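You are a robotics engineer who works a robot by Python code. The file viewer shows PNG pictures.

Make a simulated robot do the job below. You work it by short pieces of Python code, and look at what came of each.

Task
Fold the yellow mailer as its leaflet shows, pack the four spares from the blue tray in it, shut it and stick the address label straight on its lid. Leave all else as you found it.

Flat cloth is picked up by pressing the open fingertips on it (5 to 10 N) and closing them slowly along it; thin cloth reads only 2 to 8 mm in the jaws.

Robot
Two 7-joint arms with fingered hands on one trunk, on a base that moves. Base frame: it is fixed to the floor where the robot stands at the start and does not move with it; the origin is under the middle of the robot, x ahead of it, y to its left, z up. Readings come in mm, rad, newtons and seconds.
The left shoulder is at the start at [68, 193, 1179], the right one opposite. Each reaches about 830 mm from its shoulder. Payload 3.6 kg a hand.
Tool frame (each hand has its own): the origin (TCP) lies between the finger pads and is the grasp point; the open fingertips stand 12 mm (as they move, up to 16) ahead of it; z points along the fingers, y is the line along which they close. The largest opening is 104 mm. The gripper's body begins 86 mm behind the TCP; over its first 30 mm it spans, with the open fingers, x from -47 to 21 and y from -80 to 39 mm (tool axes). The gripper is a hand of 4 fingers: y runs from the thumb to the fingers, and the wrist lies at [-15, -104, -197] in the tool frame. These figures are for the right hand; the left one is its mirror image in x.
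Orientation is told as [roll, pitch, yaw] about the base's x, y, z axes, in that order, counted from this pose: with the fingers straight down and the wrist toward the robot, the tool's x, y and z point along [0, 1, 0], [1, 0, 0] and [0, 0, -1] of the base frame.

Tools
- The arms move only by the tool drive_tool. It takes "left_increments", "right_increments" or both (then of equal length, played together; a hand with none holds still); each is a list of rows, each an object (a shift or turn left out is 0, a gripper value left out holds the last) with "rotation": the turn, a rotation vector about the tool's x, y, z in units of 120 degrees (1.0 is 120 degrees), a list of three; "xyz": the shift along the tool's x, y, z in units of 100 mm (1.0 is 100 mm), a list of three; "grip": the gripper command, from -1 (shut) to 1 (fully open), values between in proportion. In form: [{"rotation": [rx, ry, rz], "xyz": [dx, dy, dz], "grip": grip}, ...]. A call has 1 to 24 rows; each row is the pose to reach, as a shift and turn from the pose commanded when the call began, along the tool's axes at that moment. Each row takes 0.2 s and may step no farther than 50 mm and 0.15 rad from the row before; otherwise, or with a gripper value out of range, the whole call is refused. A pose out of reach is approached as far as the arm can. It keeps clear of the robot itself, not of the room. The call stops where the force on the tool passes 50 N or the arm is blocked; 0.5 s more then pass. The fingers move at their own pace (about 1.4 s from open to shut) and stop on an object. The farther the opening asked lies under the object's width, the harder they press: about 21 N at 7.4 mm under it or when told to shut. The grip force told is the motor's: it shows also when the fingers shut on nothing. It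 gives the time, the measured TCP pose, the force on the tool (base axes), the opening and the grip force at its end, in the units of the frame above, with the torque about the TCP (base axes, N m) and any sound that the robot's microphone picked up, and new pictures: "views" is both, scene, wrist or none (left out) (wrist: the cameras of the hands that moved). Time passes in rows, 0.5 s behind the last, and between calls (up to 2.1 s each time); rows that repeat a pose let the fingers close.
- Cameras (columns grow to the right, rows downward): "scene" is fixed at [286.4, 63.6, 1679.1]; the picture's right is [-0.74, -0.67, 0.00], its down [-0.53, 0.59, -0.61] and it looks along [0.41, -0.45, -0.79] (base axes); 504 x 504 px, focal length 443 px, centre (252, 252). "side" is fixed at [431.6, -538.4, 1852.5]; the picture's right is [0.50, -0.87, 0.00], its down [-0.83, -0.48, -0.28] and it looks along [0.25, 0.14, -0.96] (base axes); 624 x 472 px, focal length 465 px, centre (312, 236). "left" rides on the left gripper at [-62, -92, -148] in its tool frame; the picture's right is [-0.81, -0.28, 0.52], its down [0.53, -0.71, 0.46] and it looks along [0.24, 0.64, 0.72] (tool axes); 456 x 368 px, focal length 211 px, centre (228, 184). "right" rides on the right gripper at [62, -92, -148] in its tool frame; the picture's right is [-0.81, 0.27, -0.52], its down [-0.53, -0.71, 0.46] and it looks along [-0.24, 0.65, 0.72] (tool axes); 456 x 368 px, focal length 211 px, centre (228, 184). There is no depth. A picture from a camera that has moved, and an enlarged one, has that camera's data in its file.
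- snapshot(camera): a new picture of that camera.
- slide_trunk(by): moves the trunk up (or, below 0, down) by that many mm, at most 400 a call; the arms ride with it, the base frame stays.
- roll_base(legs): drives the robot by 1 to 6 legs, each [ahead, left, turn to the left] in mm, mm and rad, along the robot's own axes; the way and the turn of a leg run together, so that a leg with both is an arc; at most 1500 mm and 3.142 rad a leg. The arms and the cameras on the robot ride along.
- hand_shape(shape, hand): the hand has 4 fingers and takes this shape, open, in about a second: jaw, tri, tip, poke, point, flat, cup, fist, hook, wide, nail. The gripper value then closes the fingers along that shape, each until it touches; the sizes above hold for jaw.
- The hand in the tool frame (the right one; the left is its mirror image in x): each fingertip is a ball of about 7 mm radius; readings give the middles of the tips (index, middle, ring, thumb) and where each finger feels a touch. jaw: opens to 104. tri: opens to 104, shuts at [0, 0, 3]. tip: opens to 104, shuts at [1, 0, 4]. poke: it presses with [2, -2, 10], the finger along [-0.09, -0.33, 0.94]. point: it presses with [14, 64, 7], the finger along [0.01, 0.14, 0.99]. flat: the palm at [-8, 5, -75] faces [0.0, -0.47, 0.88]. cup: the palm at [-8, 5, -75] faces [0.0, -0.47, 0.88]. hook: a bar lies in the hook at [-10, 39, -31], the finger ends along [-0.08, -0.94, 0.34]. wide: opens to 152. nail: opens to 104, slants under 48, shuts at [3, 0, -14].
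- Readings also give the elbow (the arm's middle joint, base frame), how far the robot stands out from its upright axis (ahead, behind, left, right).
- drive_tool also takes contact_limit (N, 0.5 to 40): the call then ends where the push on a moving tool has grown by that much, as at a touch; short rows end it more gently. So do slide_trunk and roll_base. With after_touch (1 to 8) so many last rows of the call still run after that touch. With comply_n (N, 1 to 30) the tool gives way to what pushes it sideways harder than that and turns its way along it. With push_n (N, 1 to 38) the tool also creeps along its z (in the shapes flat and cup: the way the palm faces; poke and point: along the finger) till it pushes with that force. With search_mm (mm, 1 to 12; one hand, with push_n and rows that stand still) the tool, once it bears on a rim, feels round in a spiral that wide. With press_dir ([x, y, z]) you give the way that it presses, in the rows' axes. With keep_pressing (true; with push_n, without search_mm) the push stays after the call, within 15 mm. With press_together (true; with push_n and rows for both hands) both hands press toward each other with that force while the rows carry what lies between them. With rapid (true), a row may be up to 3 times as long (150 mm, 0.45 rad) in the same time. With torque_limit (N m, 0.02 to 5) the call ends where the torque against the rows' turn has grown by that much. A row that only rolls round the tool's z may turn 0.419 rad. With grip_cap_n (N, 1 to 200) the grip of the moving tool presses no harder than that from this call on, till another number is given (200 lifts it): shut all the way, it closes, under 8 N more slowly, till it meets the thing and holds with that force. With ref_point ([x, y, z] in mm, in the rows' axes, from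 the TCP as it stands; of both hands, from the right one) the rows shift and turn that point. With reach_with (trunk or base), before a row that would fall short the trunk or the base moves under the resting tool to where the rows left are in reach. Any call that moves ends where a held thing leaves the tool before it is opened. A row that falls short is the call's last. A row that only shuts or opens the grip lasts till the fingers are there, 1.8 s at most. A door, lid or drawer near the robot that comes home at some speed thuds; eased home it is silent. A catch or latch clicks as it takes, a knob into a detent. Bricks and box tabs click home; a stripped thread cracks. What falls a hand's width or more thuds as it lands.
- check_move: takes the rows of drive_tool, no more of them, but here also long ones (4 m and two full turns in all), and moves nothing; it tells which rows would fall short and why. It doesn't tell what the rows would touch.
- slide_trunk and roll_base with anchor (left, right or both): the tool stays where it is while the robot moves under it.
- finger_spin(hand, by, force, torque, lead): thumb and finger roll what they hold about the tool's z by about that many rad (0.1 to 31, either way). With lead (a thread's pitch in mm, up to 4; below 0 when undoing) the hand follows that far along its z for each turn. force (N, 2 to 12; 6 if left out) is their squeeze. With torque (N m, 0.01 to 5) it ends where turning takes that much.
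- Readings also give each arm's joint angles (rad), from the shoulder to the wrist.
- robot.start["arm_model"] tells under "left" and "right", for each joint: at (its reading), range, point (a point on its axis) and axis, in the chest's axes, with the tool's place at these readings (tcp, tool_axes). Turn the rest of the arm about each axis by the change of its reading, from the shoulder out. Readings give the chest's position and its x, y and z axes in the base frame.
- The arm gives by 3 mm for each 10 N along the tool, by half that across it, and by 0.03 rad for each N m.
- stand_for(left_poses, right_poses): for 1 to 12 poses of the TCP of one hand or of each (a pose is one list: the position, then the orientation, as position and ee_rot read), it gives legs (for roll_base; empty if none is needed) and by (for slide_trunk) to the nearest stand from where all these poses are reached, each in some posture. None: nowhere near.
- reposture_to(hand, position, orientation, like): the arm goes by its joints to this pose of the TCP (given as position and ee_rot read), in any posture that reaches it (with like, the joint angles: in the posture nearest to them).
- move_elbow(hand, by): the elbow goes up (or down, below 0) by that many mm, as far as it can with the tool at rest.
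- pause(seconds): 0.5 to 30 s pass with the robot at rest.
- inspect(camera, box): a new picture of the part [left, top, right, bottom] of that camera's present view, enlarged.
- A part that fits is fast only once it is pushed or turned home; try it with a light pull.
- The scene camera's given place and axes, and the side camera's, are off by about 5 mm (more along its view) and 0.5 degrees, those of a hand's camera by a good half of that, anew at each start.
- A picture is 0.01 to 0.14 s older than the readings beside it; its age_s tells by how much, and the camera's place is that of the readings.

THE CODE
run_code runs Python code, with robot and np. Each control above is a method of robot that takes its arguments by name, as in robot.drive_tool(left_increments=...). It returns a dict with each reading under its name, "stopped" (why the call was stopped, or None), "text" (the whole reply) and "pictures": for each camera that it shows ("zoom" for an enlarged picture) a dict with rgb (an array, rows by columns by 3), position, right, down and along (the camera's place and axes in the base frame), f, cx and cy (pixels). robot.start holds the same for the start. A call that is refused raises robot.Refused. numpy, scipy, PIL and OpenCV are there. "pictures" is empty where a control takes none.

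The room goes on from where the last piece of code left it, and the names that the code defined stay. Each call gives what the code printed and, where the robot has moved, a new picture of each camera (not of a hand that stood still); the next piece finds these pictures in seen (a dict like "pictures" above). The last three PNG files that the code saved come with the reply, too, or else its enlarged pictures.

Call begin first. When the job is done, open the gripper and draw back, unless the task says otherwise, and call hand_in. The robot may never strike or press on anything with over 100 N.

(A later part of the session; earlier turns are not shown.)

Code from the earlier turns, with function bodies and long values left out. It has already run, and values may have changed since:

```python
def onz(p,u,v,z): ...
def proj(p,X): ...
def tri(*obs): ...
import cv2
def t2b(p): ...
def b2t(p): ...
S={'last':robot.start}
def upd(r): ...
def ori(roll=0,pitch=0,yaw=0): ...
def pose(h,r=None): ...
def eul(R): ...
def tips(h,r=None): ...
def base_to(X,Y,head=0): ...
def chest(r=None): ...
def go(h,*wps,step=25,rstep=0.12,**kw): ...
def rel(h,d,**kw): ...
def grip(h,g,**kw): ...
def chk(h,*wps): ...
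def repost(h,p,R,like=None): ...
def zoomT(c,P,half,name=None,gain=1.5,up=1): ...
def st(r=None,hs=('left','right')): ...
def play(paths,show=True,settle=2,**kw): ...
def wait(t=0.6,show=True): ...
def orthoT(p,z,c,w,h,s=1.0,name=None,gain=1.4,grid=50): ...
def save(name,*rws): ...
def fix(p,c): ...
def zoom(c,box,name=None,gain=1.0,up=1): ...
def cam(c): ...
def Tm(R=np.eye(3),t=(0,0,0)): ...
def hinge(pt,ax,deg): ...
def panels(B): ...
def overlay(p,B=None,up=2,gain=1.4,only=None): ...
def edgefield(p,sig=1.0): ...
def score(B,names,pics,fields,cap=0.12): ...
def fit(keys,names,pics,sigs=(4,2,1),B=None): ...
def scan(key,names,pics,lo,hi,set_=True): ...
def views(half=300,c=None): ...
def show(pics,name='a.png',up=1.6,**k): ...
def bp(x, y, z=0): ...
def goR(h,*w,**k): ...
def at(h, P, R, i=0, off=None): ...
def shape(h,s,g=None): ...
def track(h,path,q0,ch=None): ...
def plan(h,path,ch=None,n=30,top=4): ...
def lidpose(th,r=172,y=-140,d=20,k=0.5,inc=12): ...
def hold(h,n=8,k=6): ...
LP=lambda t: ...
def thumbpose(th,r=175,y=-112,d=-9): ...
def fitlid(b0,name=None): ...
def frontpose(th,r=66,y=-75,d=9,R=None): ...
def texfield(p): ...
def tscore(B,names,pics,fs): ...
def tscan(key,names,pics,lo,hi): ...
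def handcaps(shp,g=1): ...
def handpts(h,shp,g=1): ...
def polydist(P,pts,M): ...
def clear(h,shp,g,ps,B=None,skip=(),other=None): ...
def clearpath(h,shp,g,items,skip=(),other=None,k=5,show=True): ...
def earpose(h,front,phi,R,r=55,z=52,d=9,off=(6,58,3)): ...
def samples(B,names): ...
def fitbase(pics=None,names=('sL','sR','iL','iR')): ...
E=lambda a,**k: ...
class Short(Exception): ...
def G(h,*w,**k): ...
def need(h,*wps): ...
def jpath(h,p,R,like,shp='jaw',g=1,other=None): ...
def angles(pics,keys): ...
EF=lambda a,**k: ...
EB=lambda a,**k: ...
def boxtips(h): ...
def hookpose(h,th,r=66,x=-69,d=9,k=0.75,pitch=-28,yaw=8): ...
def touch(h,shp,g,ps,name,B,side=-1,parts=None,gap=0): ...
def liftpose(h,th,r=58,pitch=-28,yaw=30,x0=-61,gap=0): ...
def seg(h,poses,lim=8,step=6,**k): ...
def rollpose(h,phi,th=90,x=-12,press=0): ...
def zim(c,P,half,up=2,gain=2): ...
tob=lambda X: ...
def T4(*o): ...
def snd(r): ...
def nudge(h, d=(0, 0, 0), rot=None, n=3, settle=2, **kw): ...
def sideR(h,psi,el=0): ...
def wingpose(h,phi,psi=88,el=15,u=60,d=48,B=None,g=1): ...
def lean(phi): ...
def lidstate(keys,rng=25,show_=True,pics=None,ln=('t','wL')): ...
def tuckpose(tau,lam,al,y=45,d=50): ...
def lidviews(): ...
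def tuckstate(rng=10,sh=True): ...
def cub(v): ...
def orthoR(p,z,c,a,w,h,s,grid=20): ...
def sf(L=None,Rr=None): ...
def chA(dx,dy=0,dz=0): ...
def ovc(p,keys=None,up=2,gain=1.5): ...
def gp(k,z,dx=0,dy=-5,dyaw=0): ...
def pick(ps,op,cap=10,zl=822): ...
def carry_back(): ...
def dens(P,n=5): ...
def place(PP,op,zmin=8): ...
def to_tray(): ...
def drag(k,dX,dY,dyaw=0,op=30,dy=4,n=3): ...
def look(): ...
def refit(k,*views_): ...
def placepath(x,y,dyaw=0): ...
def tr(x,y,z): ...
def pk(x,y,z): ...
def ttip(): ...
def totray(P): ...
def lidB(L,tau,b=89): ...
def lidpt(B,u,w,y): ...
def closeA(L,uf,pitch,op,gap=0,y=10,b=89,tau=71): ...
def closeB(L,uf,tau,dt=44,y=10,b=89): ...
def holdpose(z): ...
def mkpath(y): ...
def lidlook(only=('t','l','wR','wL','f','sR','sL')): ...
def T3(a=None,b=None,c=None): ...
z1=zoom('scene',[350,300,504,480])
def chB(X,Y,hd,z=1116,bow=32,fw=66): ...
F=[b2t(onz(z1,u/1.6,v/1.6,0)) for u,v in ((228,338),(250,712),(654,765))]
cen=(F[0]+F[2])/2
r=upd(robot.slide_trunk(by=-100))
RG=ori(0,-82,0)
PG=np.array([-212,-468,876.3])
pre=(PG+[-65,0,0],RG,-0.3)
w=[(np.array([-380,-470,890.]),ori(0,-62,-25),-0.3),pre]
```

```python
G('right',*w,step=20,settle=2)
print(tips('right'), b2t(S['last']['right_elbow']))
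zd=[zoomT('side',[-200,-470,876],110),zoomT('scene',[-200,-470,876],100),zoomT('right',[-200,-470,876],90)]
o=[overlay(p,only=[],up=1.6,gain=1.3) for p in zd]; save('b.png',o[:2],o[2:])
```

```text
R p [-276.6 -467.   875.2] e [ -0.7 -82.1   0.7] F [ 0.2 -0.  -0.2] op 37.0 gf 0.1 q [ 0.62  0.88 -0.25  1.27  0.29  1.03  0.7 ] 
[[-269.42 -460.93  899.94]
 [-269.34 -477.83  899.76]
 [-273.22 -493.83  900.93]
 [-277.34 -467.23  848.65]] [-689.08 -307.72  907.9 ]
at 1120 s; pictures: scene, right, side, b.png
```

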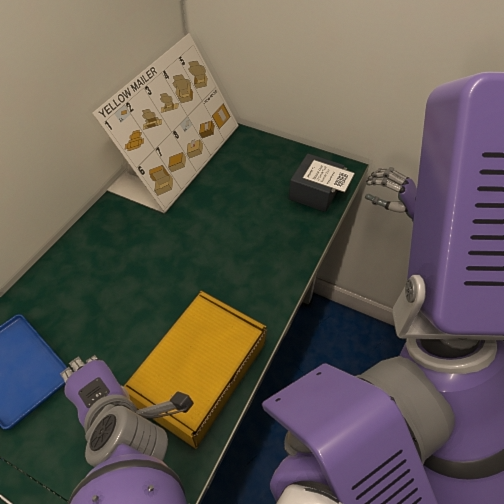

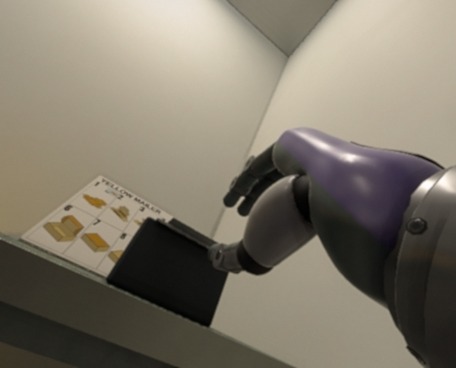

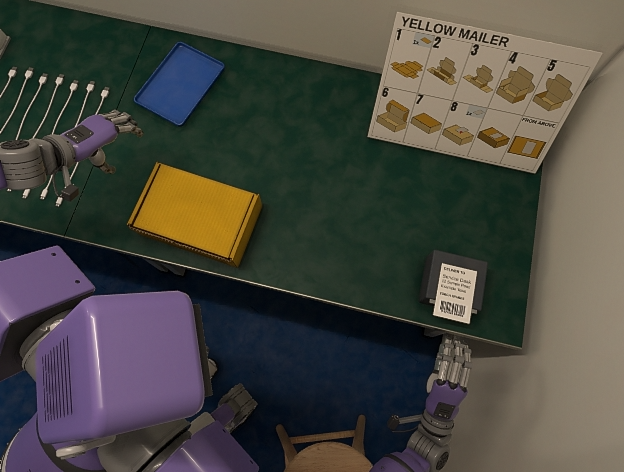

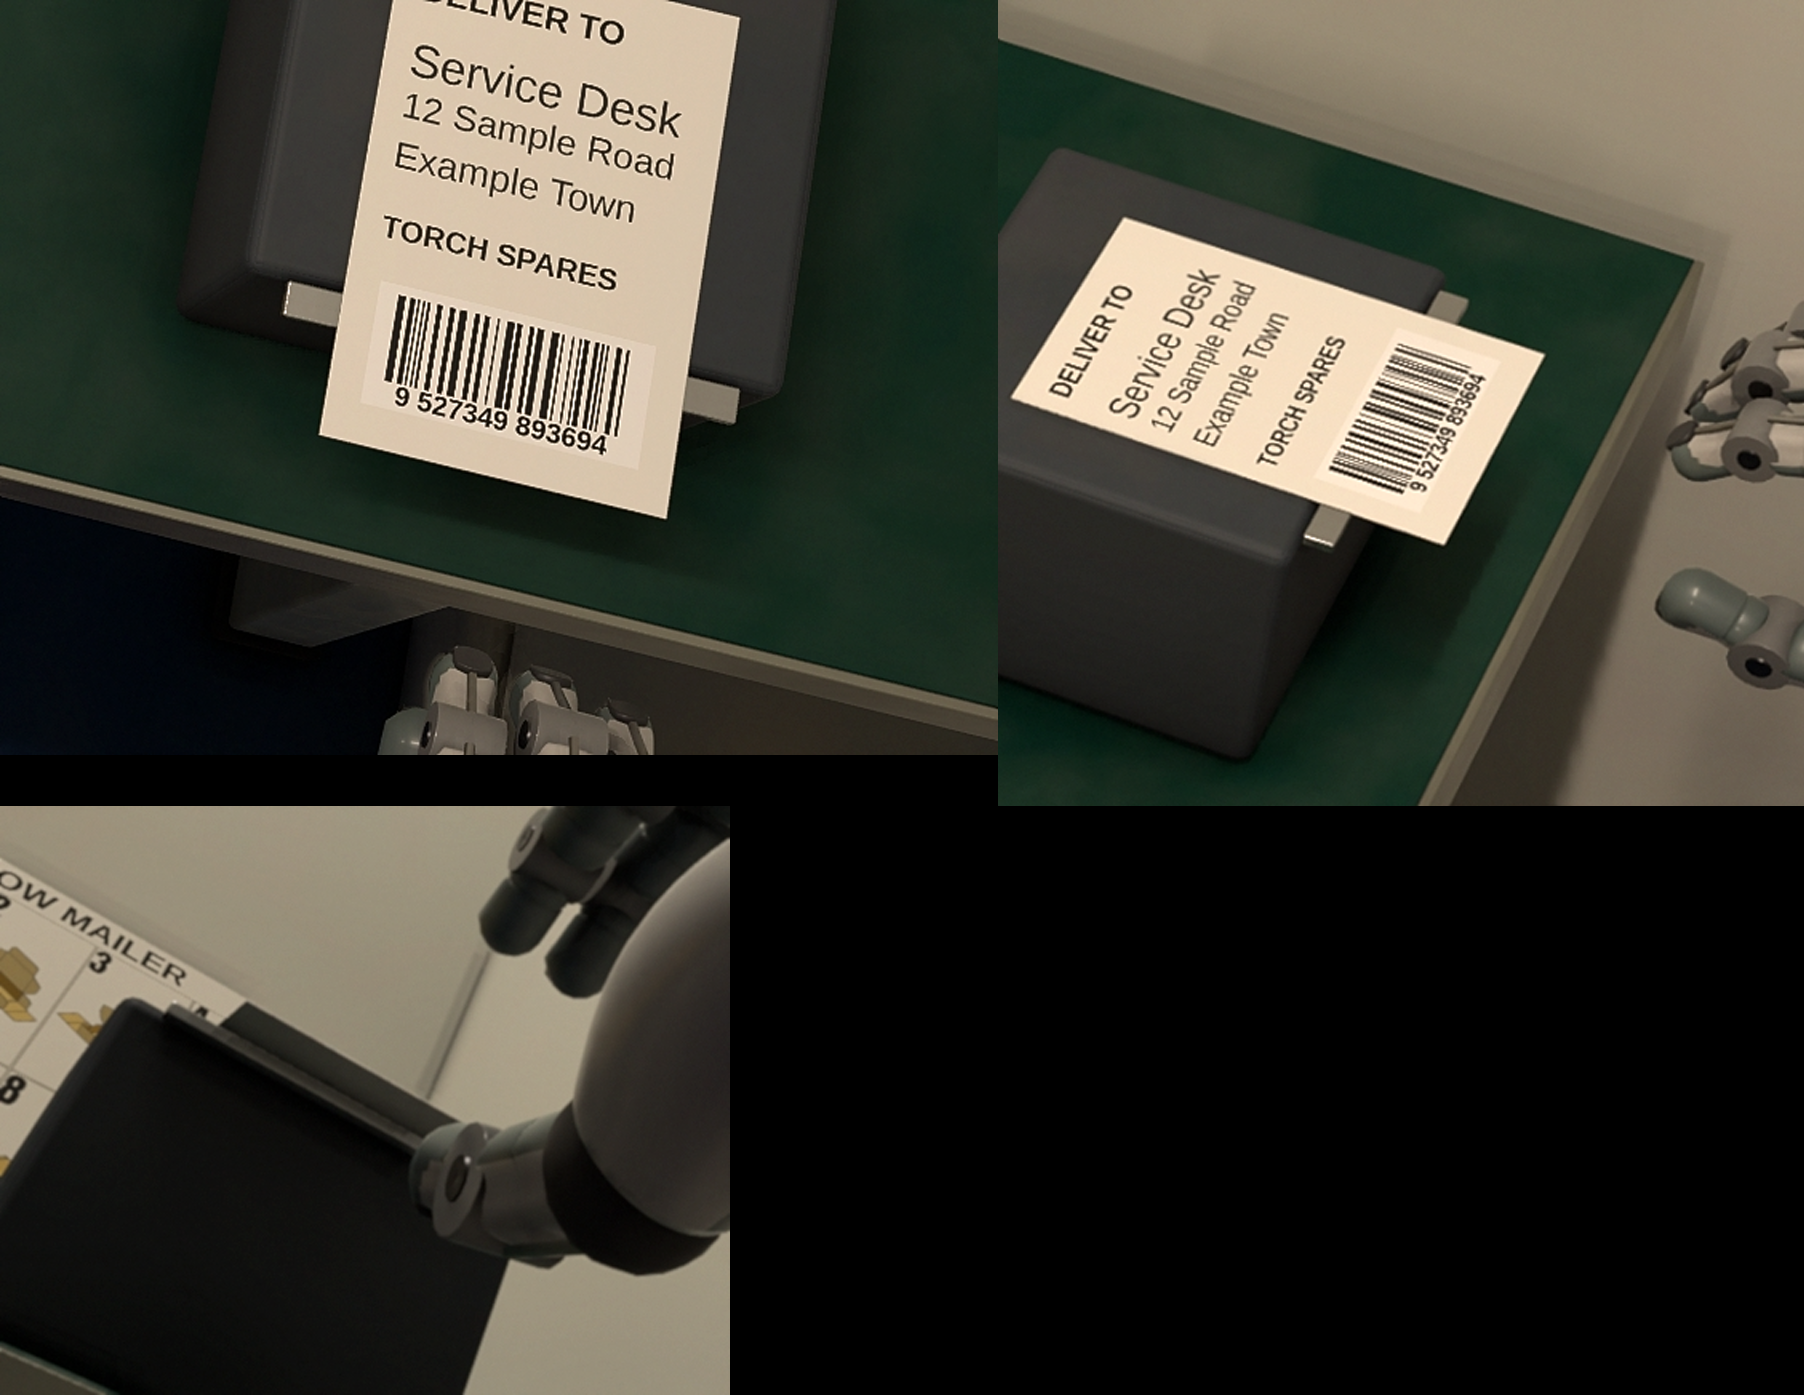

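```python
import inspect as _ins
st()
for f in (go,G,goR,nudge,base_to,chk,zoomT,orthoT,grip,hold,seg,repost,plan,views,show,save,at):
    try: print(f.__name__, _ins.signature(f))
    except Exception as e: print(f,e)
p=cam('right'); q=cam('side'); s=cam('scene')
show({'right':p,'side':q,'scene':s},'a.png')
```

```text
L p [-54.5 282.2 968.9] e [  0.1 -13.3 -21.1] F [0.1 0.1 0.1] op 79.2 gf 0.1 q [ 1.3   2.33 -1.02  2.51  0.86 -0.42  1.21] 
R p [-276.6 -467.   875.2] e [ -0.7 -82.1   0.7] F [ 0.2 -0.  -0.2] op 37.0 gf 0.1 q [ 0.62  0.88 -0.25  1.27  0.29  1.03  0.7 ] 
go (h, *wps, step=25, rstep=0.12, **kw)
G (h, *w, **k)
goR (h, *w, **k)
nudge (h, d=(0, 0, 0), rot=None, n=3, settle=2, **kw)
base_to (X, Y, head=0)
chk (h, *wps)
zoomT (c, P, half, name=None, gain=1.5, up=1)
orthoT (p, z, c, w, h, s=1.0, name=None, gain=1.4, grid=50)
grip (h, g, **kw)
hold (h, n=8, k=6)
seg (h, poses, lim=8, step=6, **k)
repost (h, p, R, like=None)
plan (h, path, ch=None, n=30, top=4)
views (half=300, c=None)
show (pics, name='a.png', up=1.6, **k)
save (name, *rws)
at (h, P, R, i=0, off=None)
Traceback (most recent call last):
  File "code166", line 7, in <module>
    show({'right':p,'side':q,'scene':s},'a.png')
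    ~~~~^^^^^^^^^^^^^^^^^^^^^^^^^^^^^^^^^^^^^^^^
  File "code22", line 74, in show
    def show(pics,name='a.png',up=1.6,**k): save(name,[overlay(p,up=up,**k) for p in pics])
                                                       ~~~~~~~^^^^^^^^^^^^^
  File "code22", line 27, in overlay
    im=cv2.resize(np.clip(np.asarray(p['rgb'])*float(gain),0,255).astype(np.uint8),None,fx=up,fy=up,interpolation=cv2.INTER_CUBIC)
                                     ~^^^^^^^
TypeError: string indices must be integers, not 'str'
at 1120 s; pictures: none, as the robot has not moved
```

```python
save('a.png',[overlay(p,only=[],up=2)],)
save('b.png',[overlay(q,only=[],up=1.5),overlay(s,only=[],up=1.4)])
print(S['last'].keys())
```

```text
dict_keys(['stopped', 'text', 't', 'left_position', 'left_ee_rot', 'left_contact_force', 'left_mean force', 'left_wrist_torque', 'left_opening', 'left_gripper_force', 'left_shape', 'left_fingertips', 'left_joint angles', 'left_elbow', 'right_position', 'right_ee_rot', 'right_contact_force', 'right_mean force', 'right_wrist_torque', 'right_opening', 'right_gripper_force', 'right_shape', 'right_fingertips', 'right_joint angles', 'right_elbow', "right joints allow a turn about the tool's z of", 'trunk travel left (down, up)', 'robot x, y, heading', 'stands out', 'chest position', 'chest axes', 'stops so far', 'pictures'])
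at 1120 s; pictures: a.png, b.png
```

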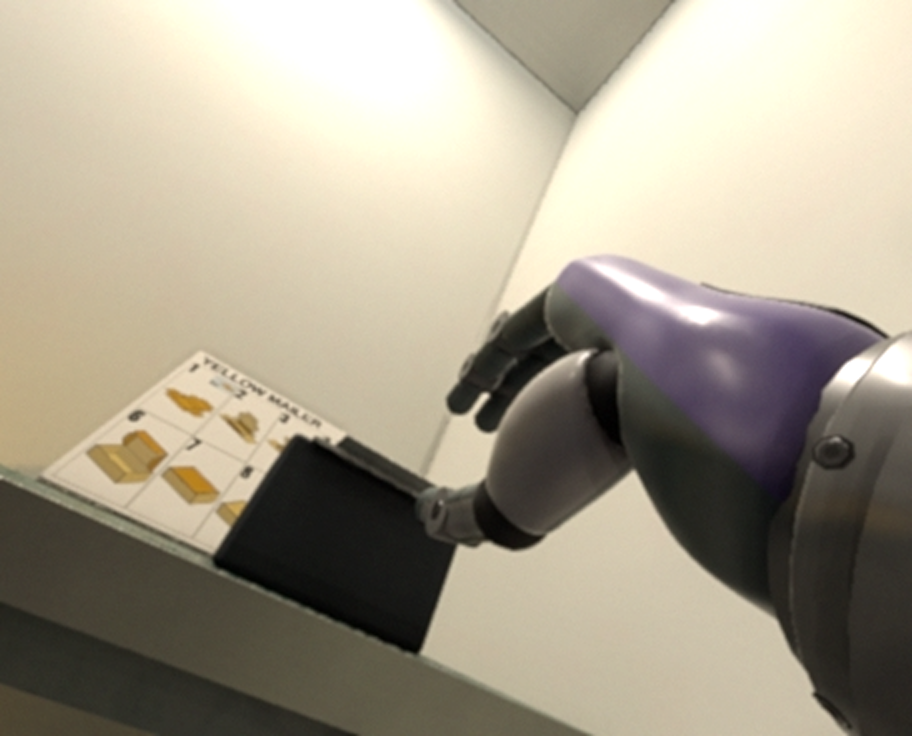

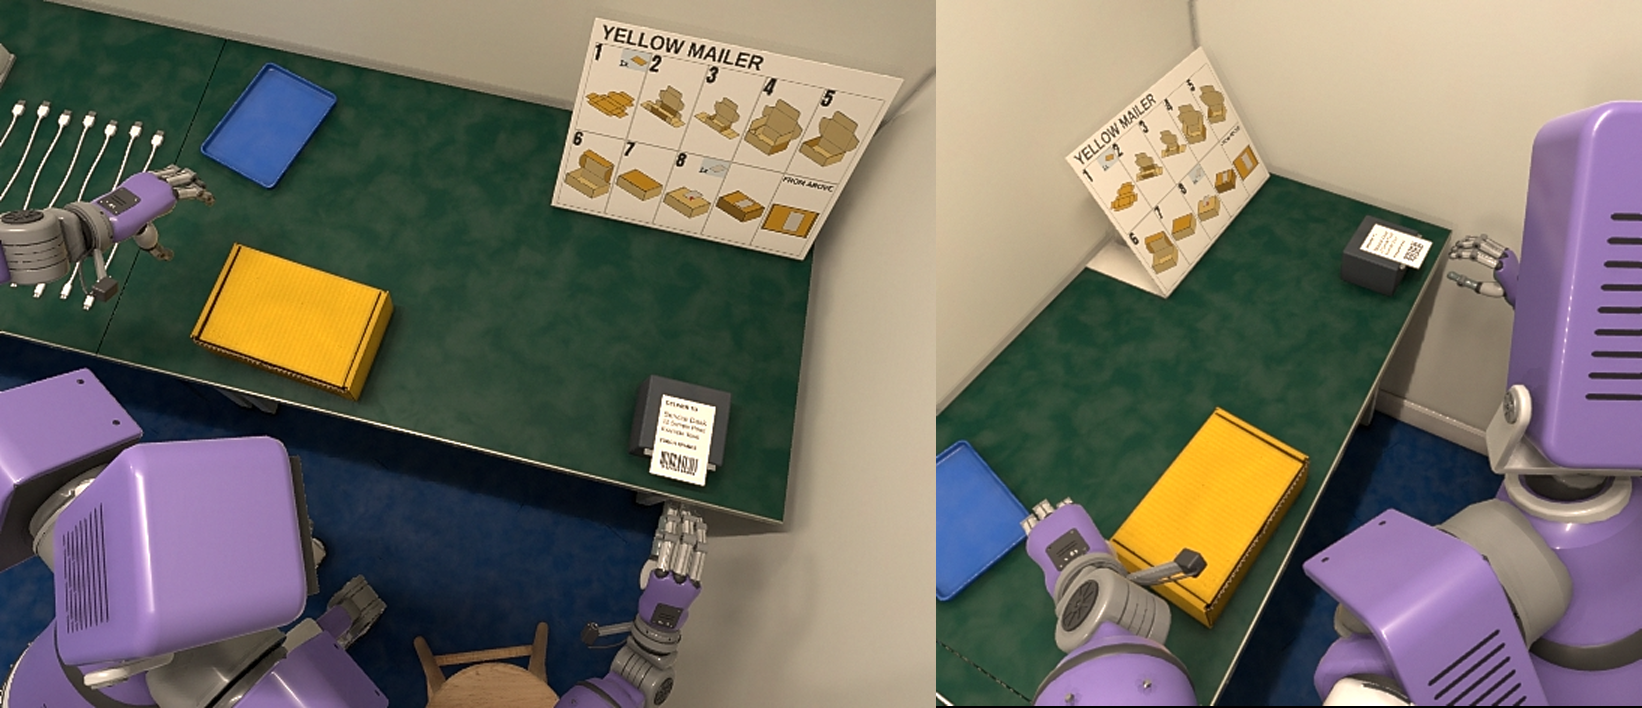

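```python
z=robot.inspect(camera='side',box=[440,95,560,175])['pictures']['zoom']
z2=robot.inspect(camera='right',box=[110,170,270,300])['pictures']['zoom']
save('a.png',[overlay(z,only=[],up=1.6)])
save('b.png',[overlay(z2,only=[],up=1.6,gain=2)])
print(tips('right'))
```

```text
[[-269.42 -460.93  899.94]
 [-269.34 -477.83  899.76]
 [-273.22 -493.83  900.93]
 [-277.34 -467.23  848.65]]
at 1120 s; pictures: a.png, b.png
```

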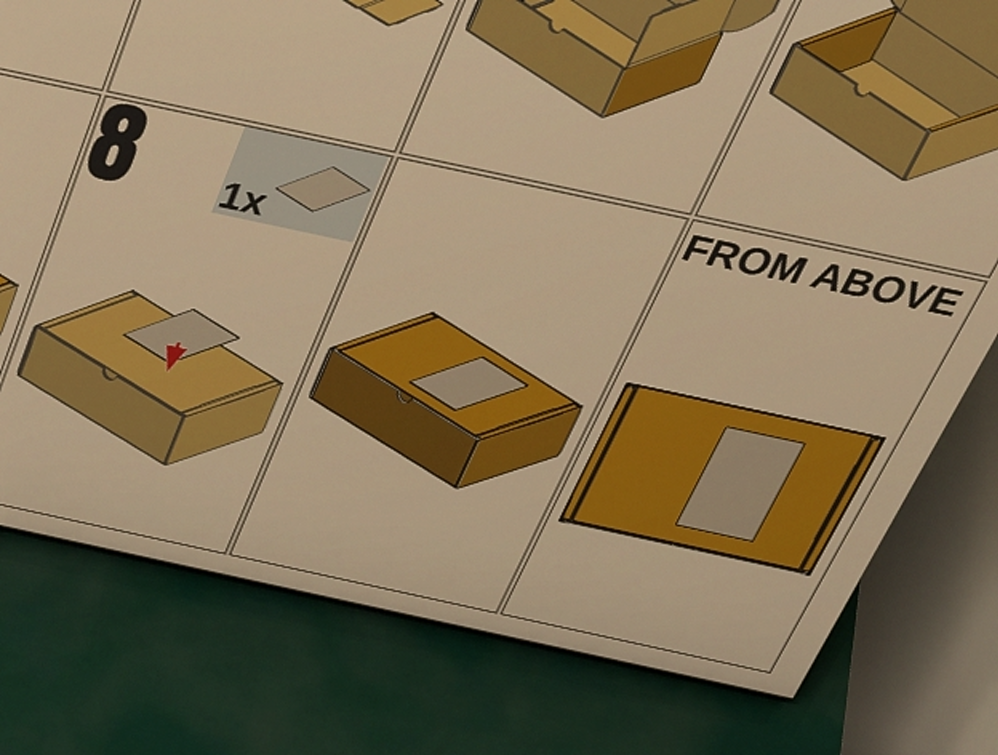

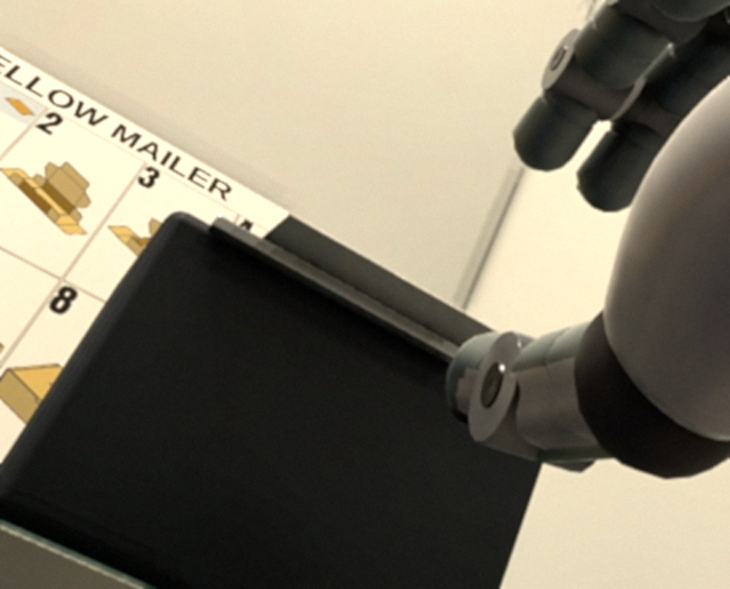

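```python
print(PG,eul(RG))
r=G('right',(PG+np.array([-28,0,0]),RG),step=15,contact_limit=4)
st(); print(tips('right'))
p=robot.inspect(camera='right',box=[110,160,290,300])['pictures']['zoom']
im=overlay(p,only=[],up=1.6,gain=1.8)
def mark(im,p,P,up,col=(0,255,0)):
    u=proj(p,t2b(np.array(P,float)))
    u=np.array(u).ravel()[:2]*up
    cv2.circle(im,(int(u[0]),int(u[1])),4,col,1)
for P in [(-221.5,-432,876.3),(-221.5,-470,876.3),(-221.5,-509,876.3),(-197.5,-432,876.3)]:
    mark(im,p,P,1.6)
save('a.png',[im])
```

```text
[-212.  -468.   876.3] [  0. -82.   0.]
R p [-239.4 -469.2  876.1] e [ -0.6 -82.1   0.7] F [ 0.2 -0.2 -0.3] op 37.0 gf 0.1 q [ 0.75  0.82 -0.32  1.2   0.24  0.99  0.72] 
L p [-54.6 282.2 968.9] e [  0.1 -13.3 -21.1] F [ 0.3 -0.1  0.5] op 79.2 gf 0.1 q [ 1.3   2.33 -1.02  2.51  0.86 -0.42  1.21] 
R p [-239.4 -469.2  876.1] e [ -0.6 -82.1   0.7] F [ 0.2 -0.2 -0.3] op 37.0 gf 0.1 q [ 0.75  0.82 -0.32  1.2   0.24  0.99  0.72] 
[[-232.25 -463.17  900.84]
 [-232.13 -480.07  900.65]
 [-235.96 -496.08  901.82]
 [-240.16 -469.46  849.55]]
at 1122 s; pictures: scene, right, side, a.png
```

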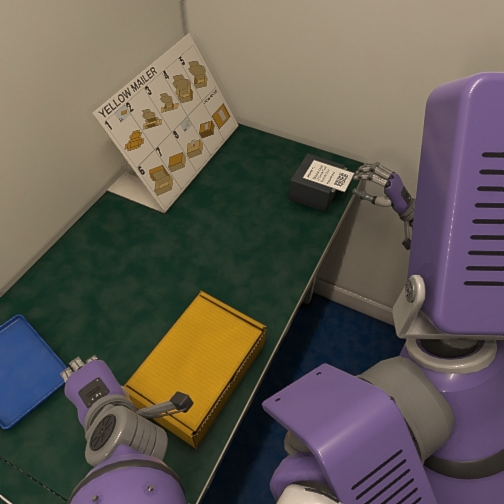

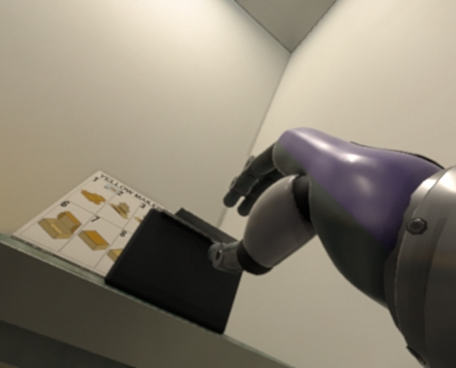

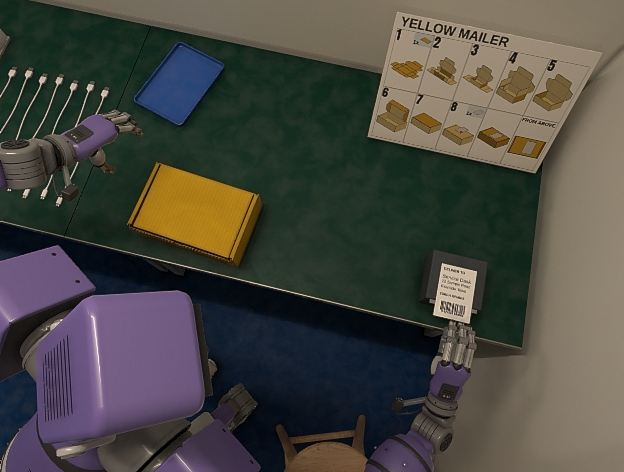

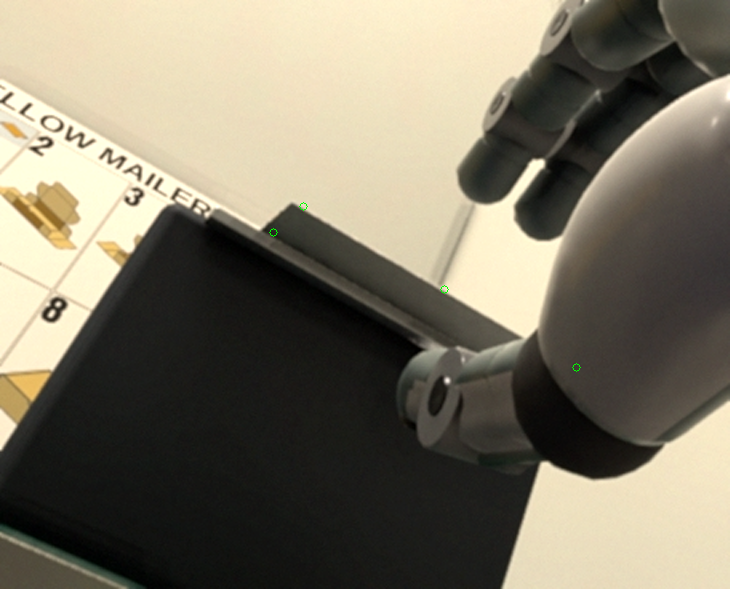

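```python
r=G('right',(PG+np.array([0,0,0]),RG),step=10,contact_limit=3)
print(r['stopped']); print(tips('right'))
r=grip('right',-1,grip_cap_n=12)
print(r['text'][:1500])
print(tips('right'))
p=robot.inspect(camera='right',box=[110,160,290,300])['pictures']['zoom']
save('a.png',[overlay(p,only=[],up=1.4,gain=1.8)])
zoomT('scene',(-190,-470,876),90,name='b.png')
zoomT('side',(-190,-470,876),90,name='c.png')
```

```text
R p [-213.5 -467.3  877.1] e [ -0.5 -82.1   0.6] F [0.6 0.1 0.1] op 37.0 gf 0.1 q [ 0.83  0.78 -0.36  1.15  0.21  0.97  0.72] 
None
[[-206.35 -461.22  901.84]
 [-206.24 -478.12  901.65]
 [-210.09 -494.12  902.81]
 [-214.26 -467.49  850.55]]
R p [-213.6 -467.3  877.6] e [ -1.2 -82.1   1.3] F [-0.2 -0.1  0.1] op 0.1 gf 11.5 q [ 0.83  0.78 -0.36  1.15  0.21  0.97  0.72] {'touch': [[5.5, -1.1, 3.6], [-10.4, -1.9, 5.0], [-27.8, -0.9, 1.9], [0.8, -0.9, 2.0]]}
t: 1125.9
left_position: [627.1, 29.0, 968.9]
left_ee_rot: [0.0, -0.232, -0.095]
left_contact_force: [0.1, -0.3, 0.5]
left_mean force: [-0.09, -0.05, -0.09]
left_wrist_torque: [-0.01, -0.01, 0.03]
left_opening: 79.2
left_gripper_force: 0.0
left_shape: jaw
left_fingertips: [[-5.7, 47.7, 3.5], [11.3, 47.0, 3.9], [26.6, 47.6, 0.5], [0.6, -48.4, 2.8]]
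left_joint angles: [1.297, 2.332, -1.019, 2.513, 0.859, -0.421, 1.213]
left_elbow: [248.0, 165.9, 1264.2]
right_position: [676.8, -735.7, 877.6]
right_ee_rot: [-0.021, -1.433, 0.297]
right_contact_force: [0.7, 0.2, 1.2]
right_mean force: [-0.18, -0.13, 0.15]
right_wrist_torque: [-0.05, -0.02, 0.02]
right_opening: 0.1
right_gripper_force: 11.5
right_shape: jaw
right_fingertips: [[6.3, 5.5, 3.8], [-10.9, 4.5, 4.2], [-28.0, 4.5, 0.0], [0.3, -8.3, 3.2]]
right_touch: [[5.5, -1.1, 3.6], [-10.4, -1.9, 5.0], [-27.8, -0.9, 1.9], [0.8, -0.9, 2.0]]
right_joint angles: [0.833, 0.775, -0.36, 1.15, 0.209, 0.972, 0.719]
right_elbow: [227.0, -700.7, 894.5]
right joints allow a turn about the tool's z of: [4.189, -4.014]
trunk travel left (down, up): [-342.0, 194.0]
robot x, y, heading: [172.1, -264.3, -0.264]
stands out: [637.0, 275.0, 514.0, 521.0]
chest position: [233.8, -282.9, 1121.8]
chest axes: [[0.8176, -0.223, -0.5308], [0.2631, 0.9648, -0.0001], [0.5121, -0.1396, 0.8475]]
stops so far: 2
[[-209.12 -461.    882.51]
 [-208.83 -478.21  881.51]
 [-212.95 -495.31  882.14]
 [-211.6  -467.05  868.94]]
at 1126 s; pictures: scene, right, side, a.png, b.png, c.png
```

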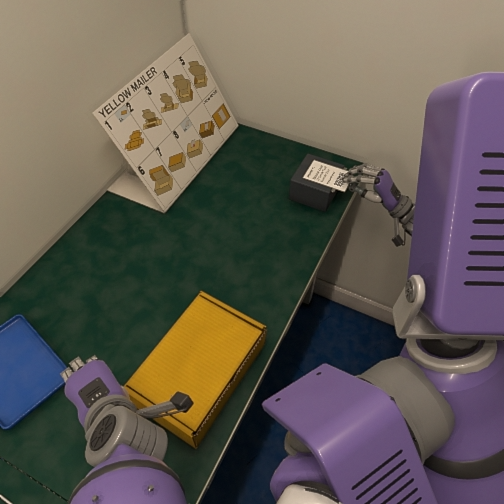

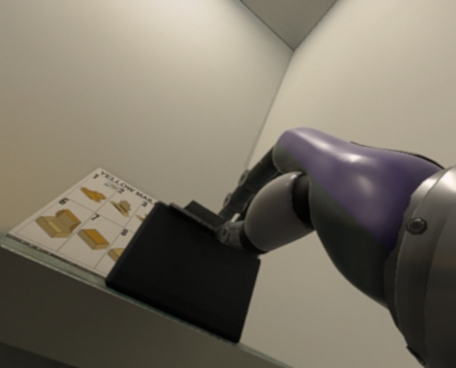

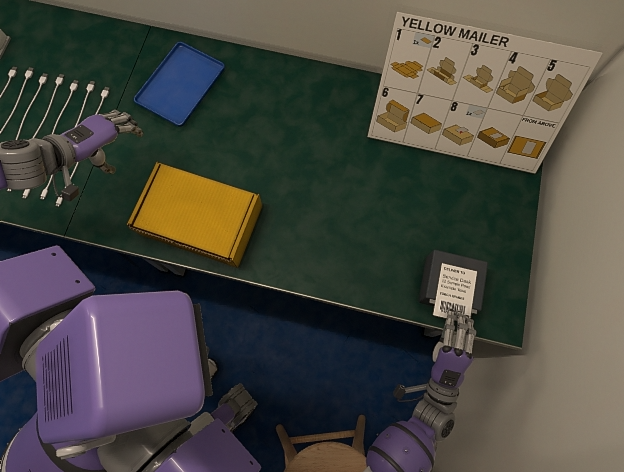

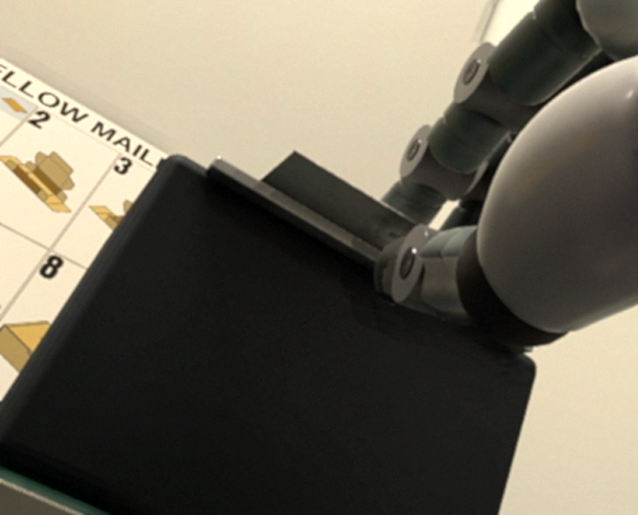

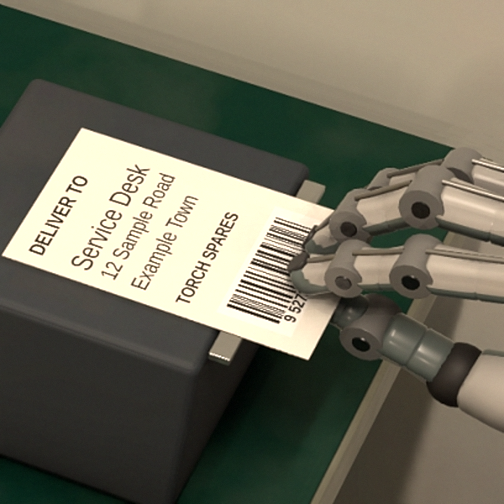

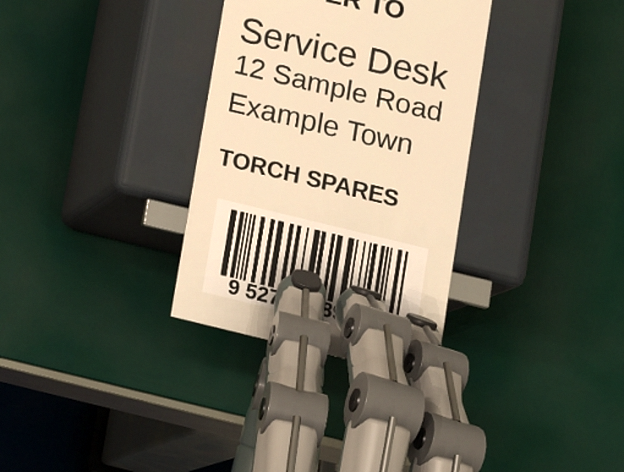

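```python
P0,R0=pose('right')
r=G('right',(P0+np.array([-5,0,6]),RG),step=3,contact_limit=5)
print(r['stopped'], r.get('heard'))
zoomT('scene',(-180,-470,876),100,name='b.png')
zoomT('side',(-180,-470,876),100,name='c.png')
```

```text
R p [-207.9 -468.5  881.5] e [ 0.2  0.6 -0.6] F [-1.   0.1  0.9] op 0.1 gf 11.8 q [ 2.4   1.03 -2.08  1.42 -1.2   0.71  2.84] {'touch': [None, [-12.1, 20.9, 0.6], None, None]}
None None
at 1129 s; pictures: scene, right, side, b.png, c.png
```

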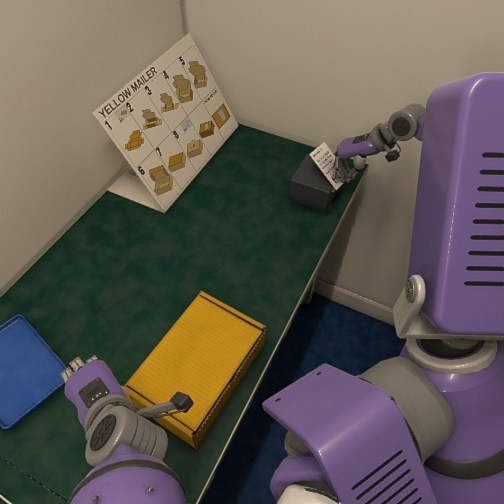

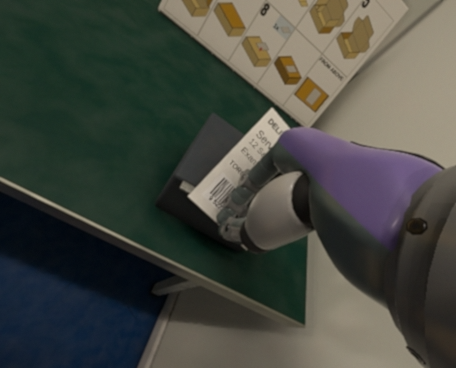

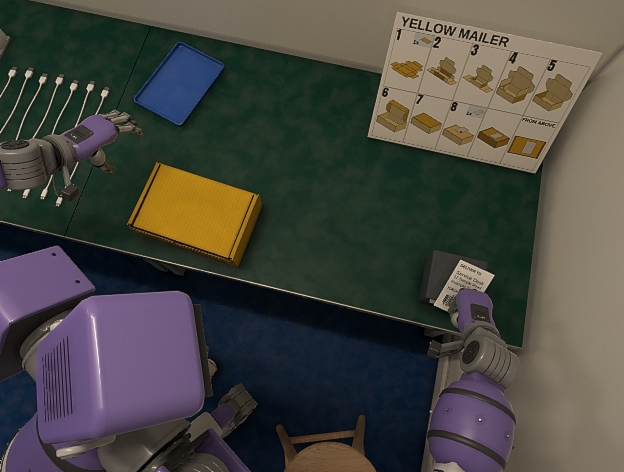

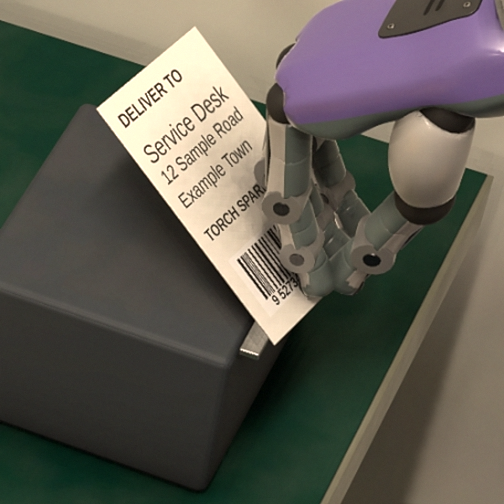

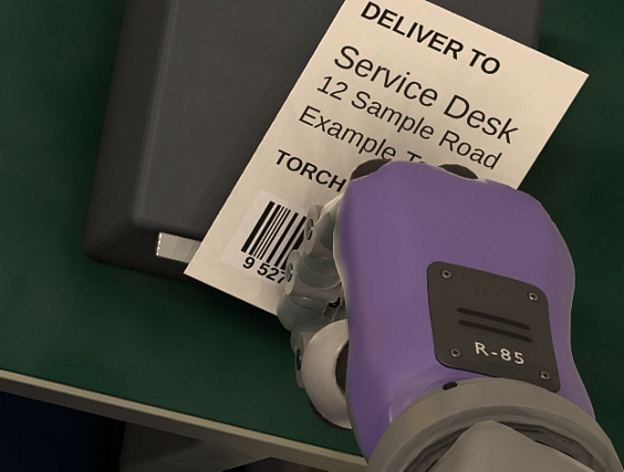

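```python
R0=np.array([[0,1,0],[1,0,0],[0,0,-1.]])
st(); print(tips('right'))
Z1=robot.inspect(camera='scene',box=[290,130,374,214])['pictures']['zoom']
Z2=robot.inspect(camera='side',box=[415,245,519,324])['pictures']['zoom']
Z3=robot.inspect(camera='right',box=[150,95,330,265])['pictures']['zoom']
print(Z1['rgb'].shape,Z2['rgb'].shape,Z3['rgb'].shape)
save('a.png',[overlay(Z1,only=[],up=2,gain=1.3)])
save('b.png',[overlay(Z2,only=[],up=2,gain=1.3)])
save('c.png',[overlay(Z3,only=[],up=2.5,gain=1.6)])
```

```text
L p [-54.9 282.2 969.1] e [  0.1 -13.3 -21.1] F [ 0.  -0.2  0. ] op 79.2 gf 0.1 q [ 1.3   2.33 -1.02  2.51  0.86 -0.42  1.21] 
R p [-207.9 -468.5  881.5] e [ 0.2  0.6 -0.6] F [-1.   0.1  0.9] op 0.1 gf 11.8 q [ 2.4   1.03 -2.08  1.42 -1.2   0.71  2.84] {'touch': [None, [-12.1, 20.9, 0.6], None, None]}
[[-202.51 -462.85  878.66]
 [-205.78 -479.82  878.73]
 [-206.61 -495.23  881.28]
 [-211.47 -469.17  879.44]]
(504, 504, 3) (472, 624, 3) (368, 456, 3)
at 1130 s; pictures: a.png, b.png, c.png
```

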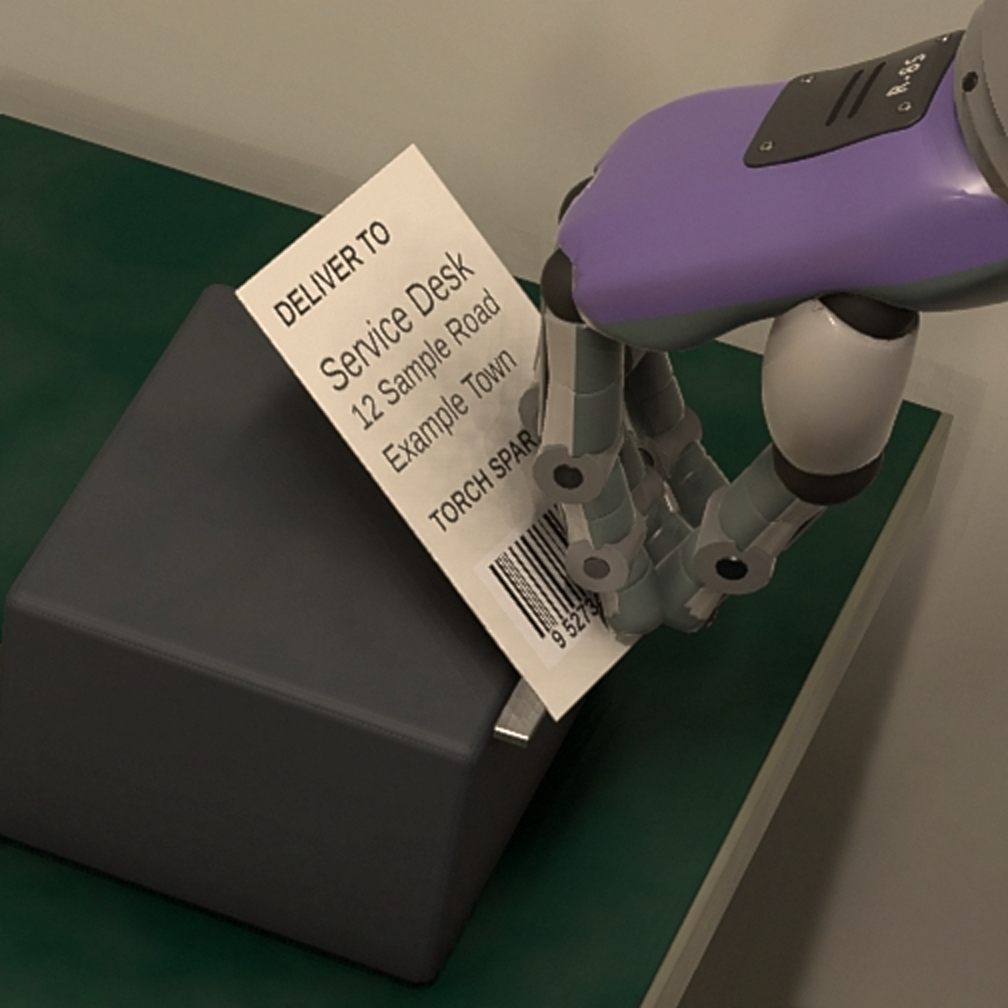

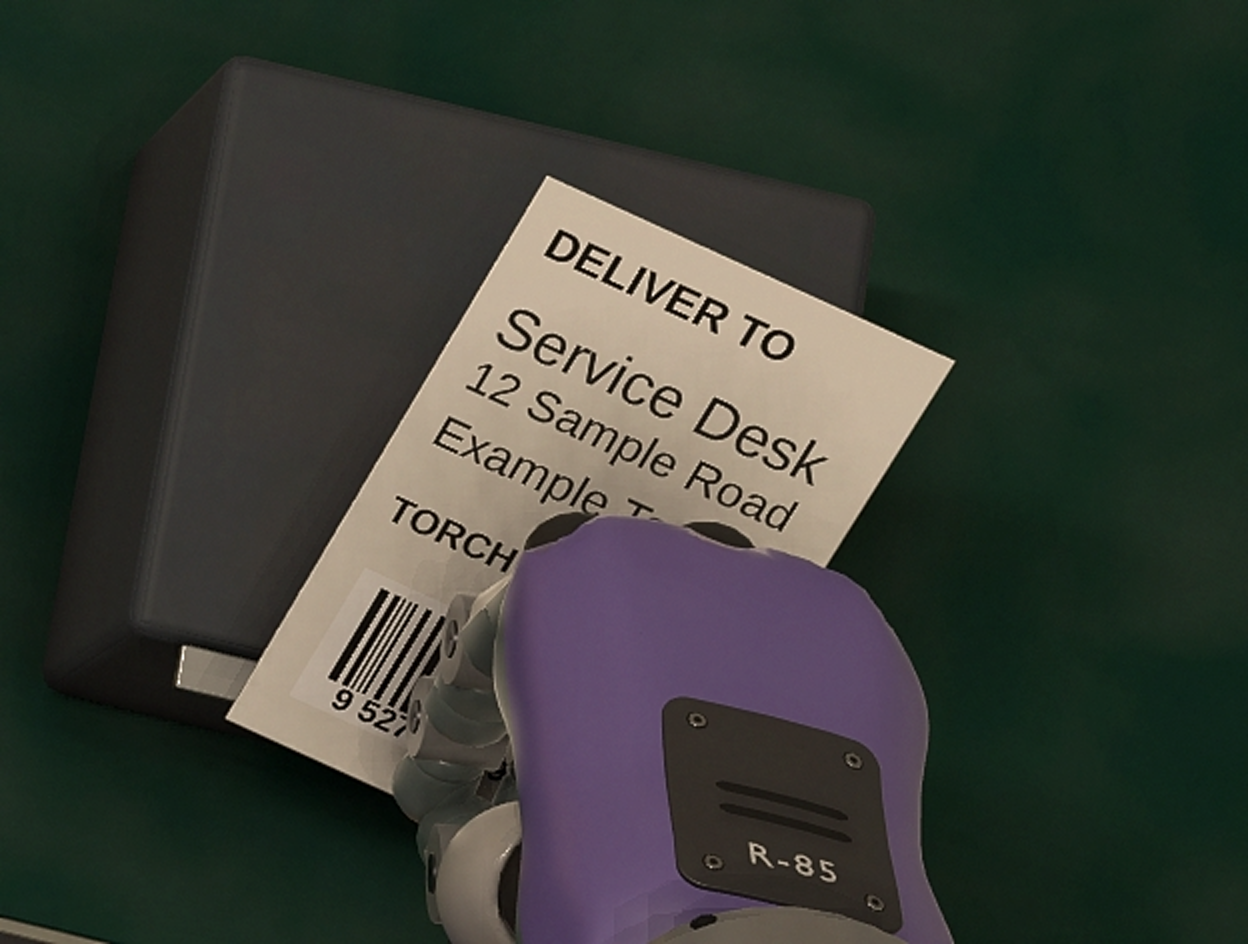

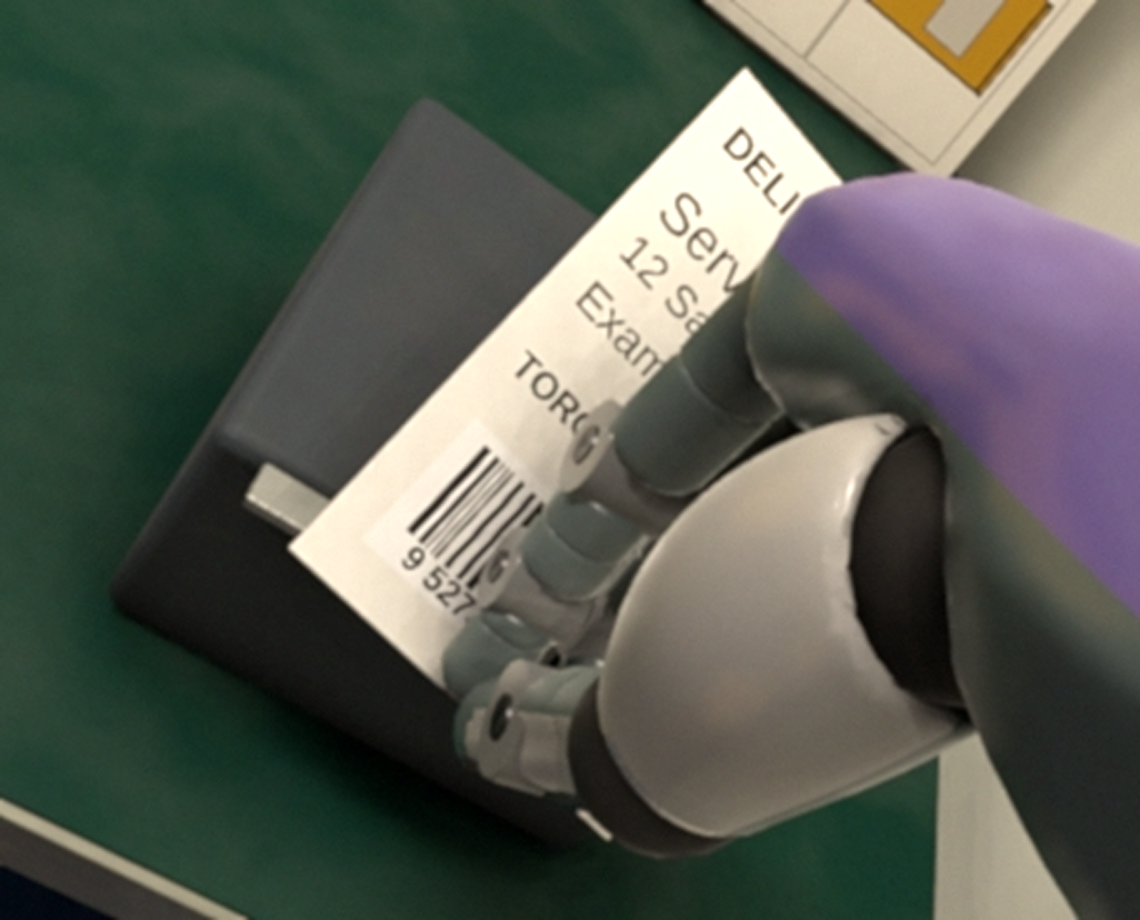

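```python
def T3(*o):
    X,e=tri(*o); return b2t(X),e
FL,e1=T3((Z1,236/2,290/2),(Z2,547/2,176/2),(Z3,747/2.5,67/2.5))
FR,e2=T3((Z1,413/2,144/2),(Z2,955/2,361/2))
NL,e3=T3((Z1,556/2,721/2),(Z2,226/2,718/2),(Z3,288/2.5,548/2.5))
BL,e4=T3((Z1,526/2,739/2),(Z2,176/2,687/2),(Z3,246/2.5,497/2.5))
print(FL.round(1),e1,FR.round(1),e2,NL.round(1),e3,'bar',BL.round(1),e4)
ux=(FL-NL); uy=(FL-FR); print(np.linalg.norm(ux),np.linalg.norm(uy))
ux/=np.linalg.norm(ux); uy/=np.linalg.norm(uy); n=np.cross(ux,uy); print(ux,uy,n,np.degrees(np.arcsin(ux[2])),np.degrees(np.arctan2(uy[0],uy[1])))
NR=NL+FR-FL; print('NR',NR.round(1))
for t in tips('right'): d=t-NL; print((d@ux).round(1),(d@uy).round(1),(d@n).round(1))
p_,R_=pose('right'); t=p_+R_@np.array([-12.1,20.9,0.6]); d=t-NL; print('touch',t.round(1),d@ux,d@uy,d@n)
```

```text
[-109.7 -449.2  940.3] [1.3, 1.5, 0.9] [-122.7 -521.7  932.6] [0.7, 0.7] [-199.9 -426.3  874.4] [0.9, 1.3, 0.7] bar [-196.7 -416.5  876. ] [1.2, 1.6, 0.7]
114.0621705362718 74.06352615561745
[ 0.79 -0.2   0.58] [0.17 0.98 0.1 ] [-0.59  0.02  0.81] 35.334836558439235 10.121545107163337
NR [-212.9 -498.9  866.7]
7.8 -35.8 4.3
8.6 -52.9 6.0
12.5 -67.9 8.2
2.4 -43.4 10.1
touch [-187.2 -480.8  880.6] 24.61866741582345 -50.457911962121436 -3.4493483115108425
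at 1130 s; pictures: none, as the robot has not moved
```

```python
def labpics(name='a.png',cams=('scene','side','right')):
    out={}
    if 'scene' in cams: out['scene']=robot.inspect(camera='scene',box=[290,130,374,214])['pictures']['zoom']
    if 'side' in cams: out['side']=robot.inspect(camera='side',box=[405,245,515,328])['pictures']['zoom']
    if 'right' in cams: out['right']=robot.inspect(camera='right',box=[130,100,340,270])['pictures']['zoom']
    for k,nm in zip(out,'abc'): save(nm+'.png',[overlay(out[k],only=[],up=2,gain=1.4)])
    return out
pA,rA=pose('right')
print(chk('right',(pA+[-4,0,0],rA),(pA+[-12,0,-2],rA),(pA+[-14,0,20],rA)))
r=G('right',(pA+np.array([-4,0,0.]),rA),step=1,contact_limit=4)
print(tips('right'))
Z=labpics()
```

```text
every row is in reach
right fingertips at the last pose, as now bent (base frame): [[672.0, -731.0, 899.0], [674.0, -749.0, 899.0], [678.0, -764.0, 902.0], [666.0, -740.0, 900.0]]
R p [-213.2 -467.7  883.4] e [ 0.2  0.5 -0.5] F [-0.1 -0.1  0.1] op 0.1 gf 12.4 q [ 2.41  1.04 -2.08  1.43 -1.2   0.71  2.83] 
[[-208.49 -462.78  879.78]
 [-211.03 -478.96  880.63]
 [-211.84 -494.37  883.18]
 [-215.93 -469.43  882.52]]
at 1131 s; pictures: scene, right, side, a.png, b.png, c.png
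```

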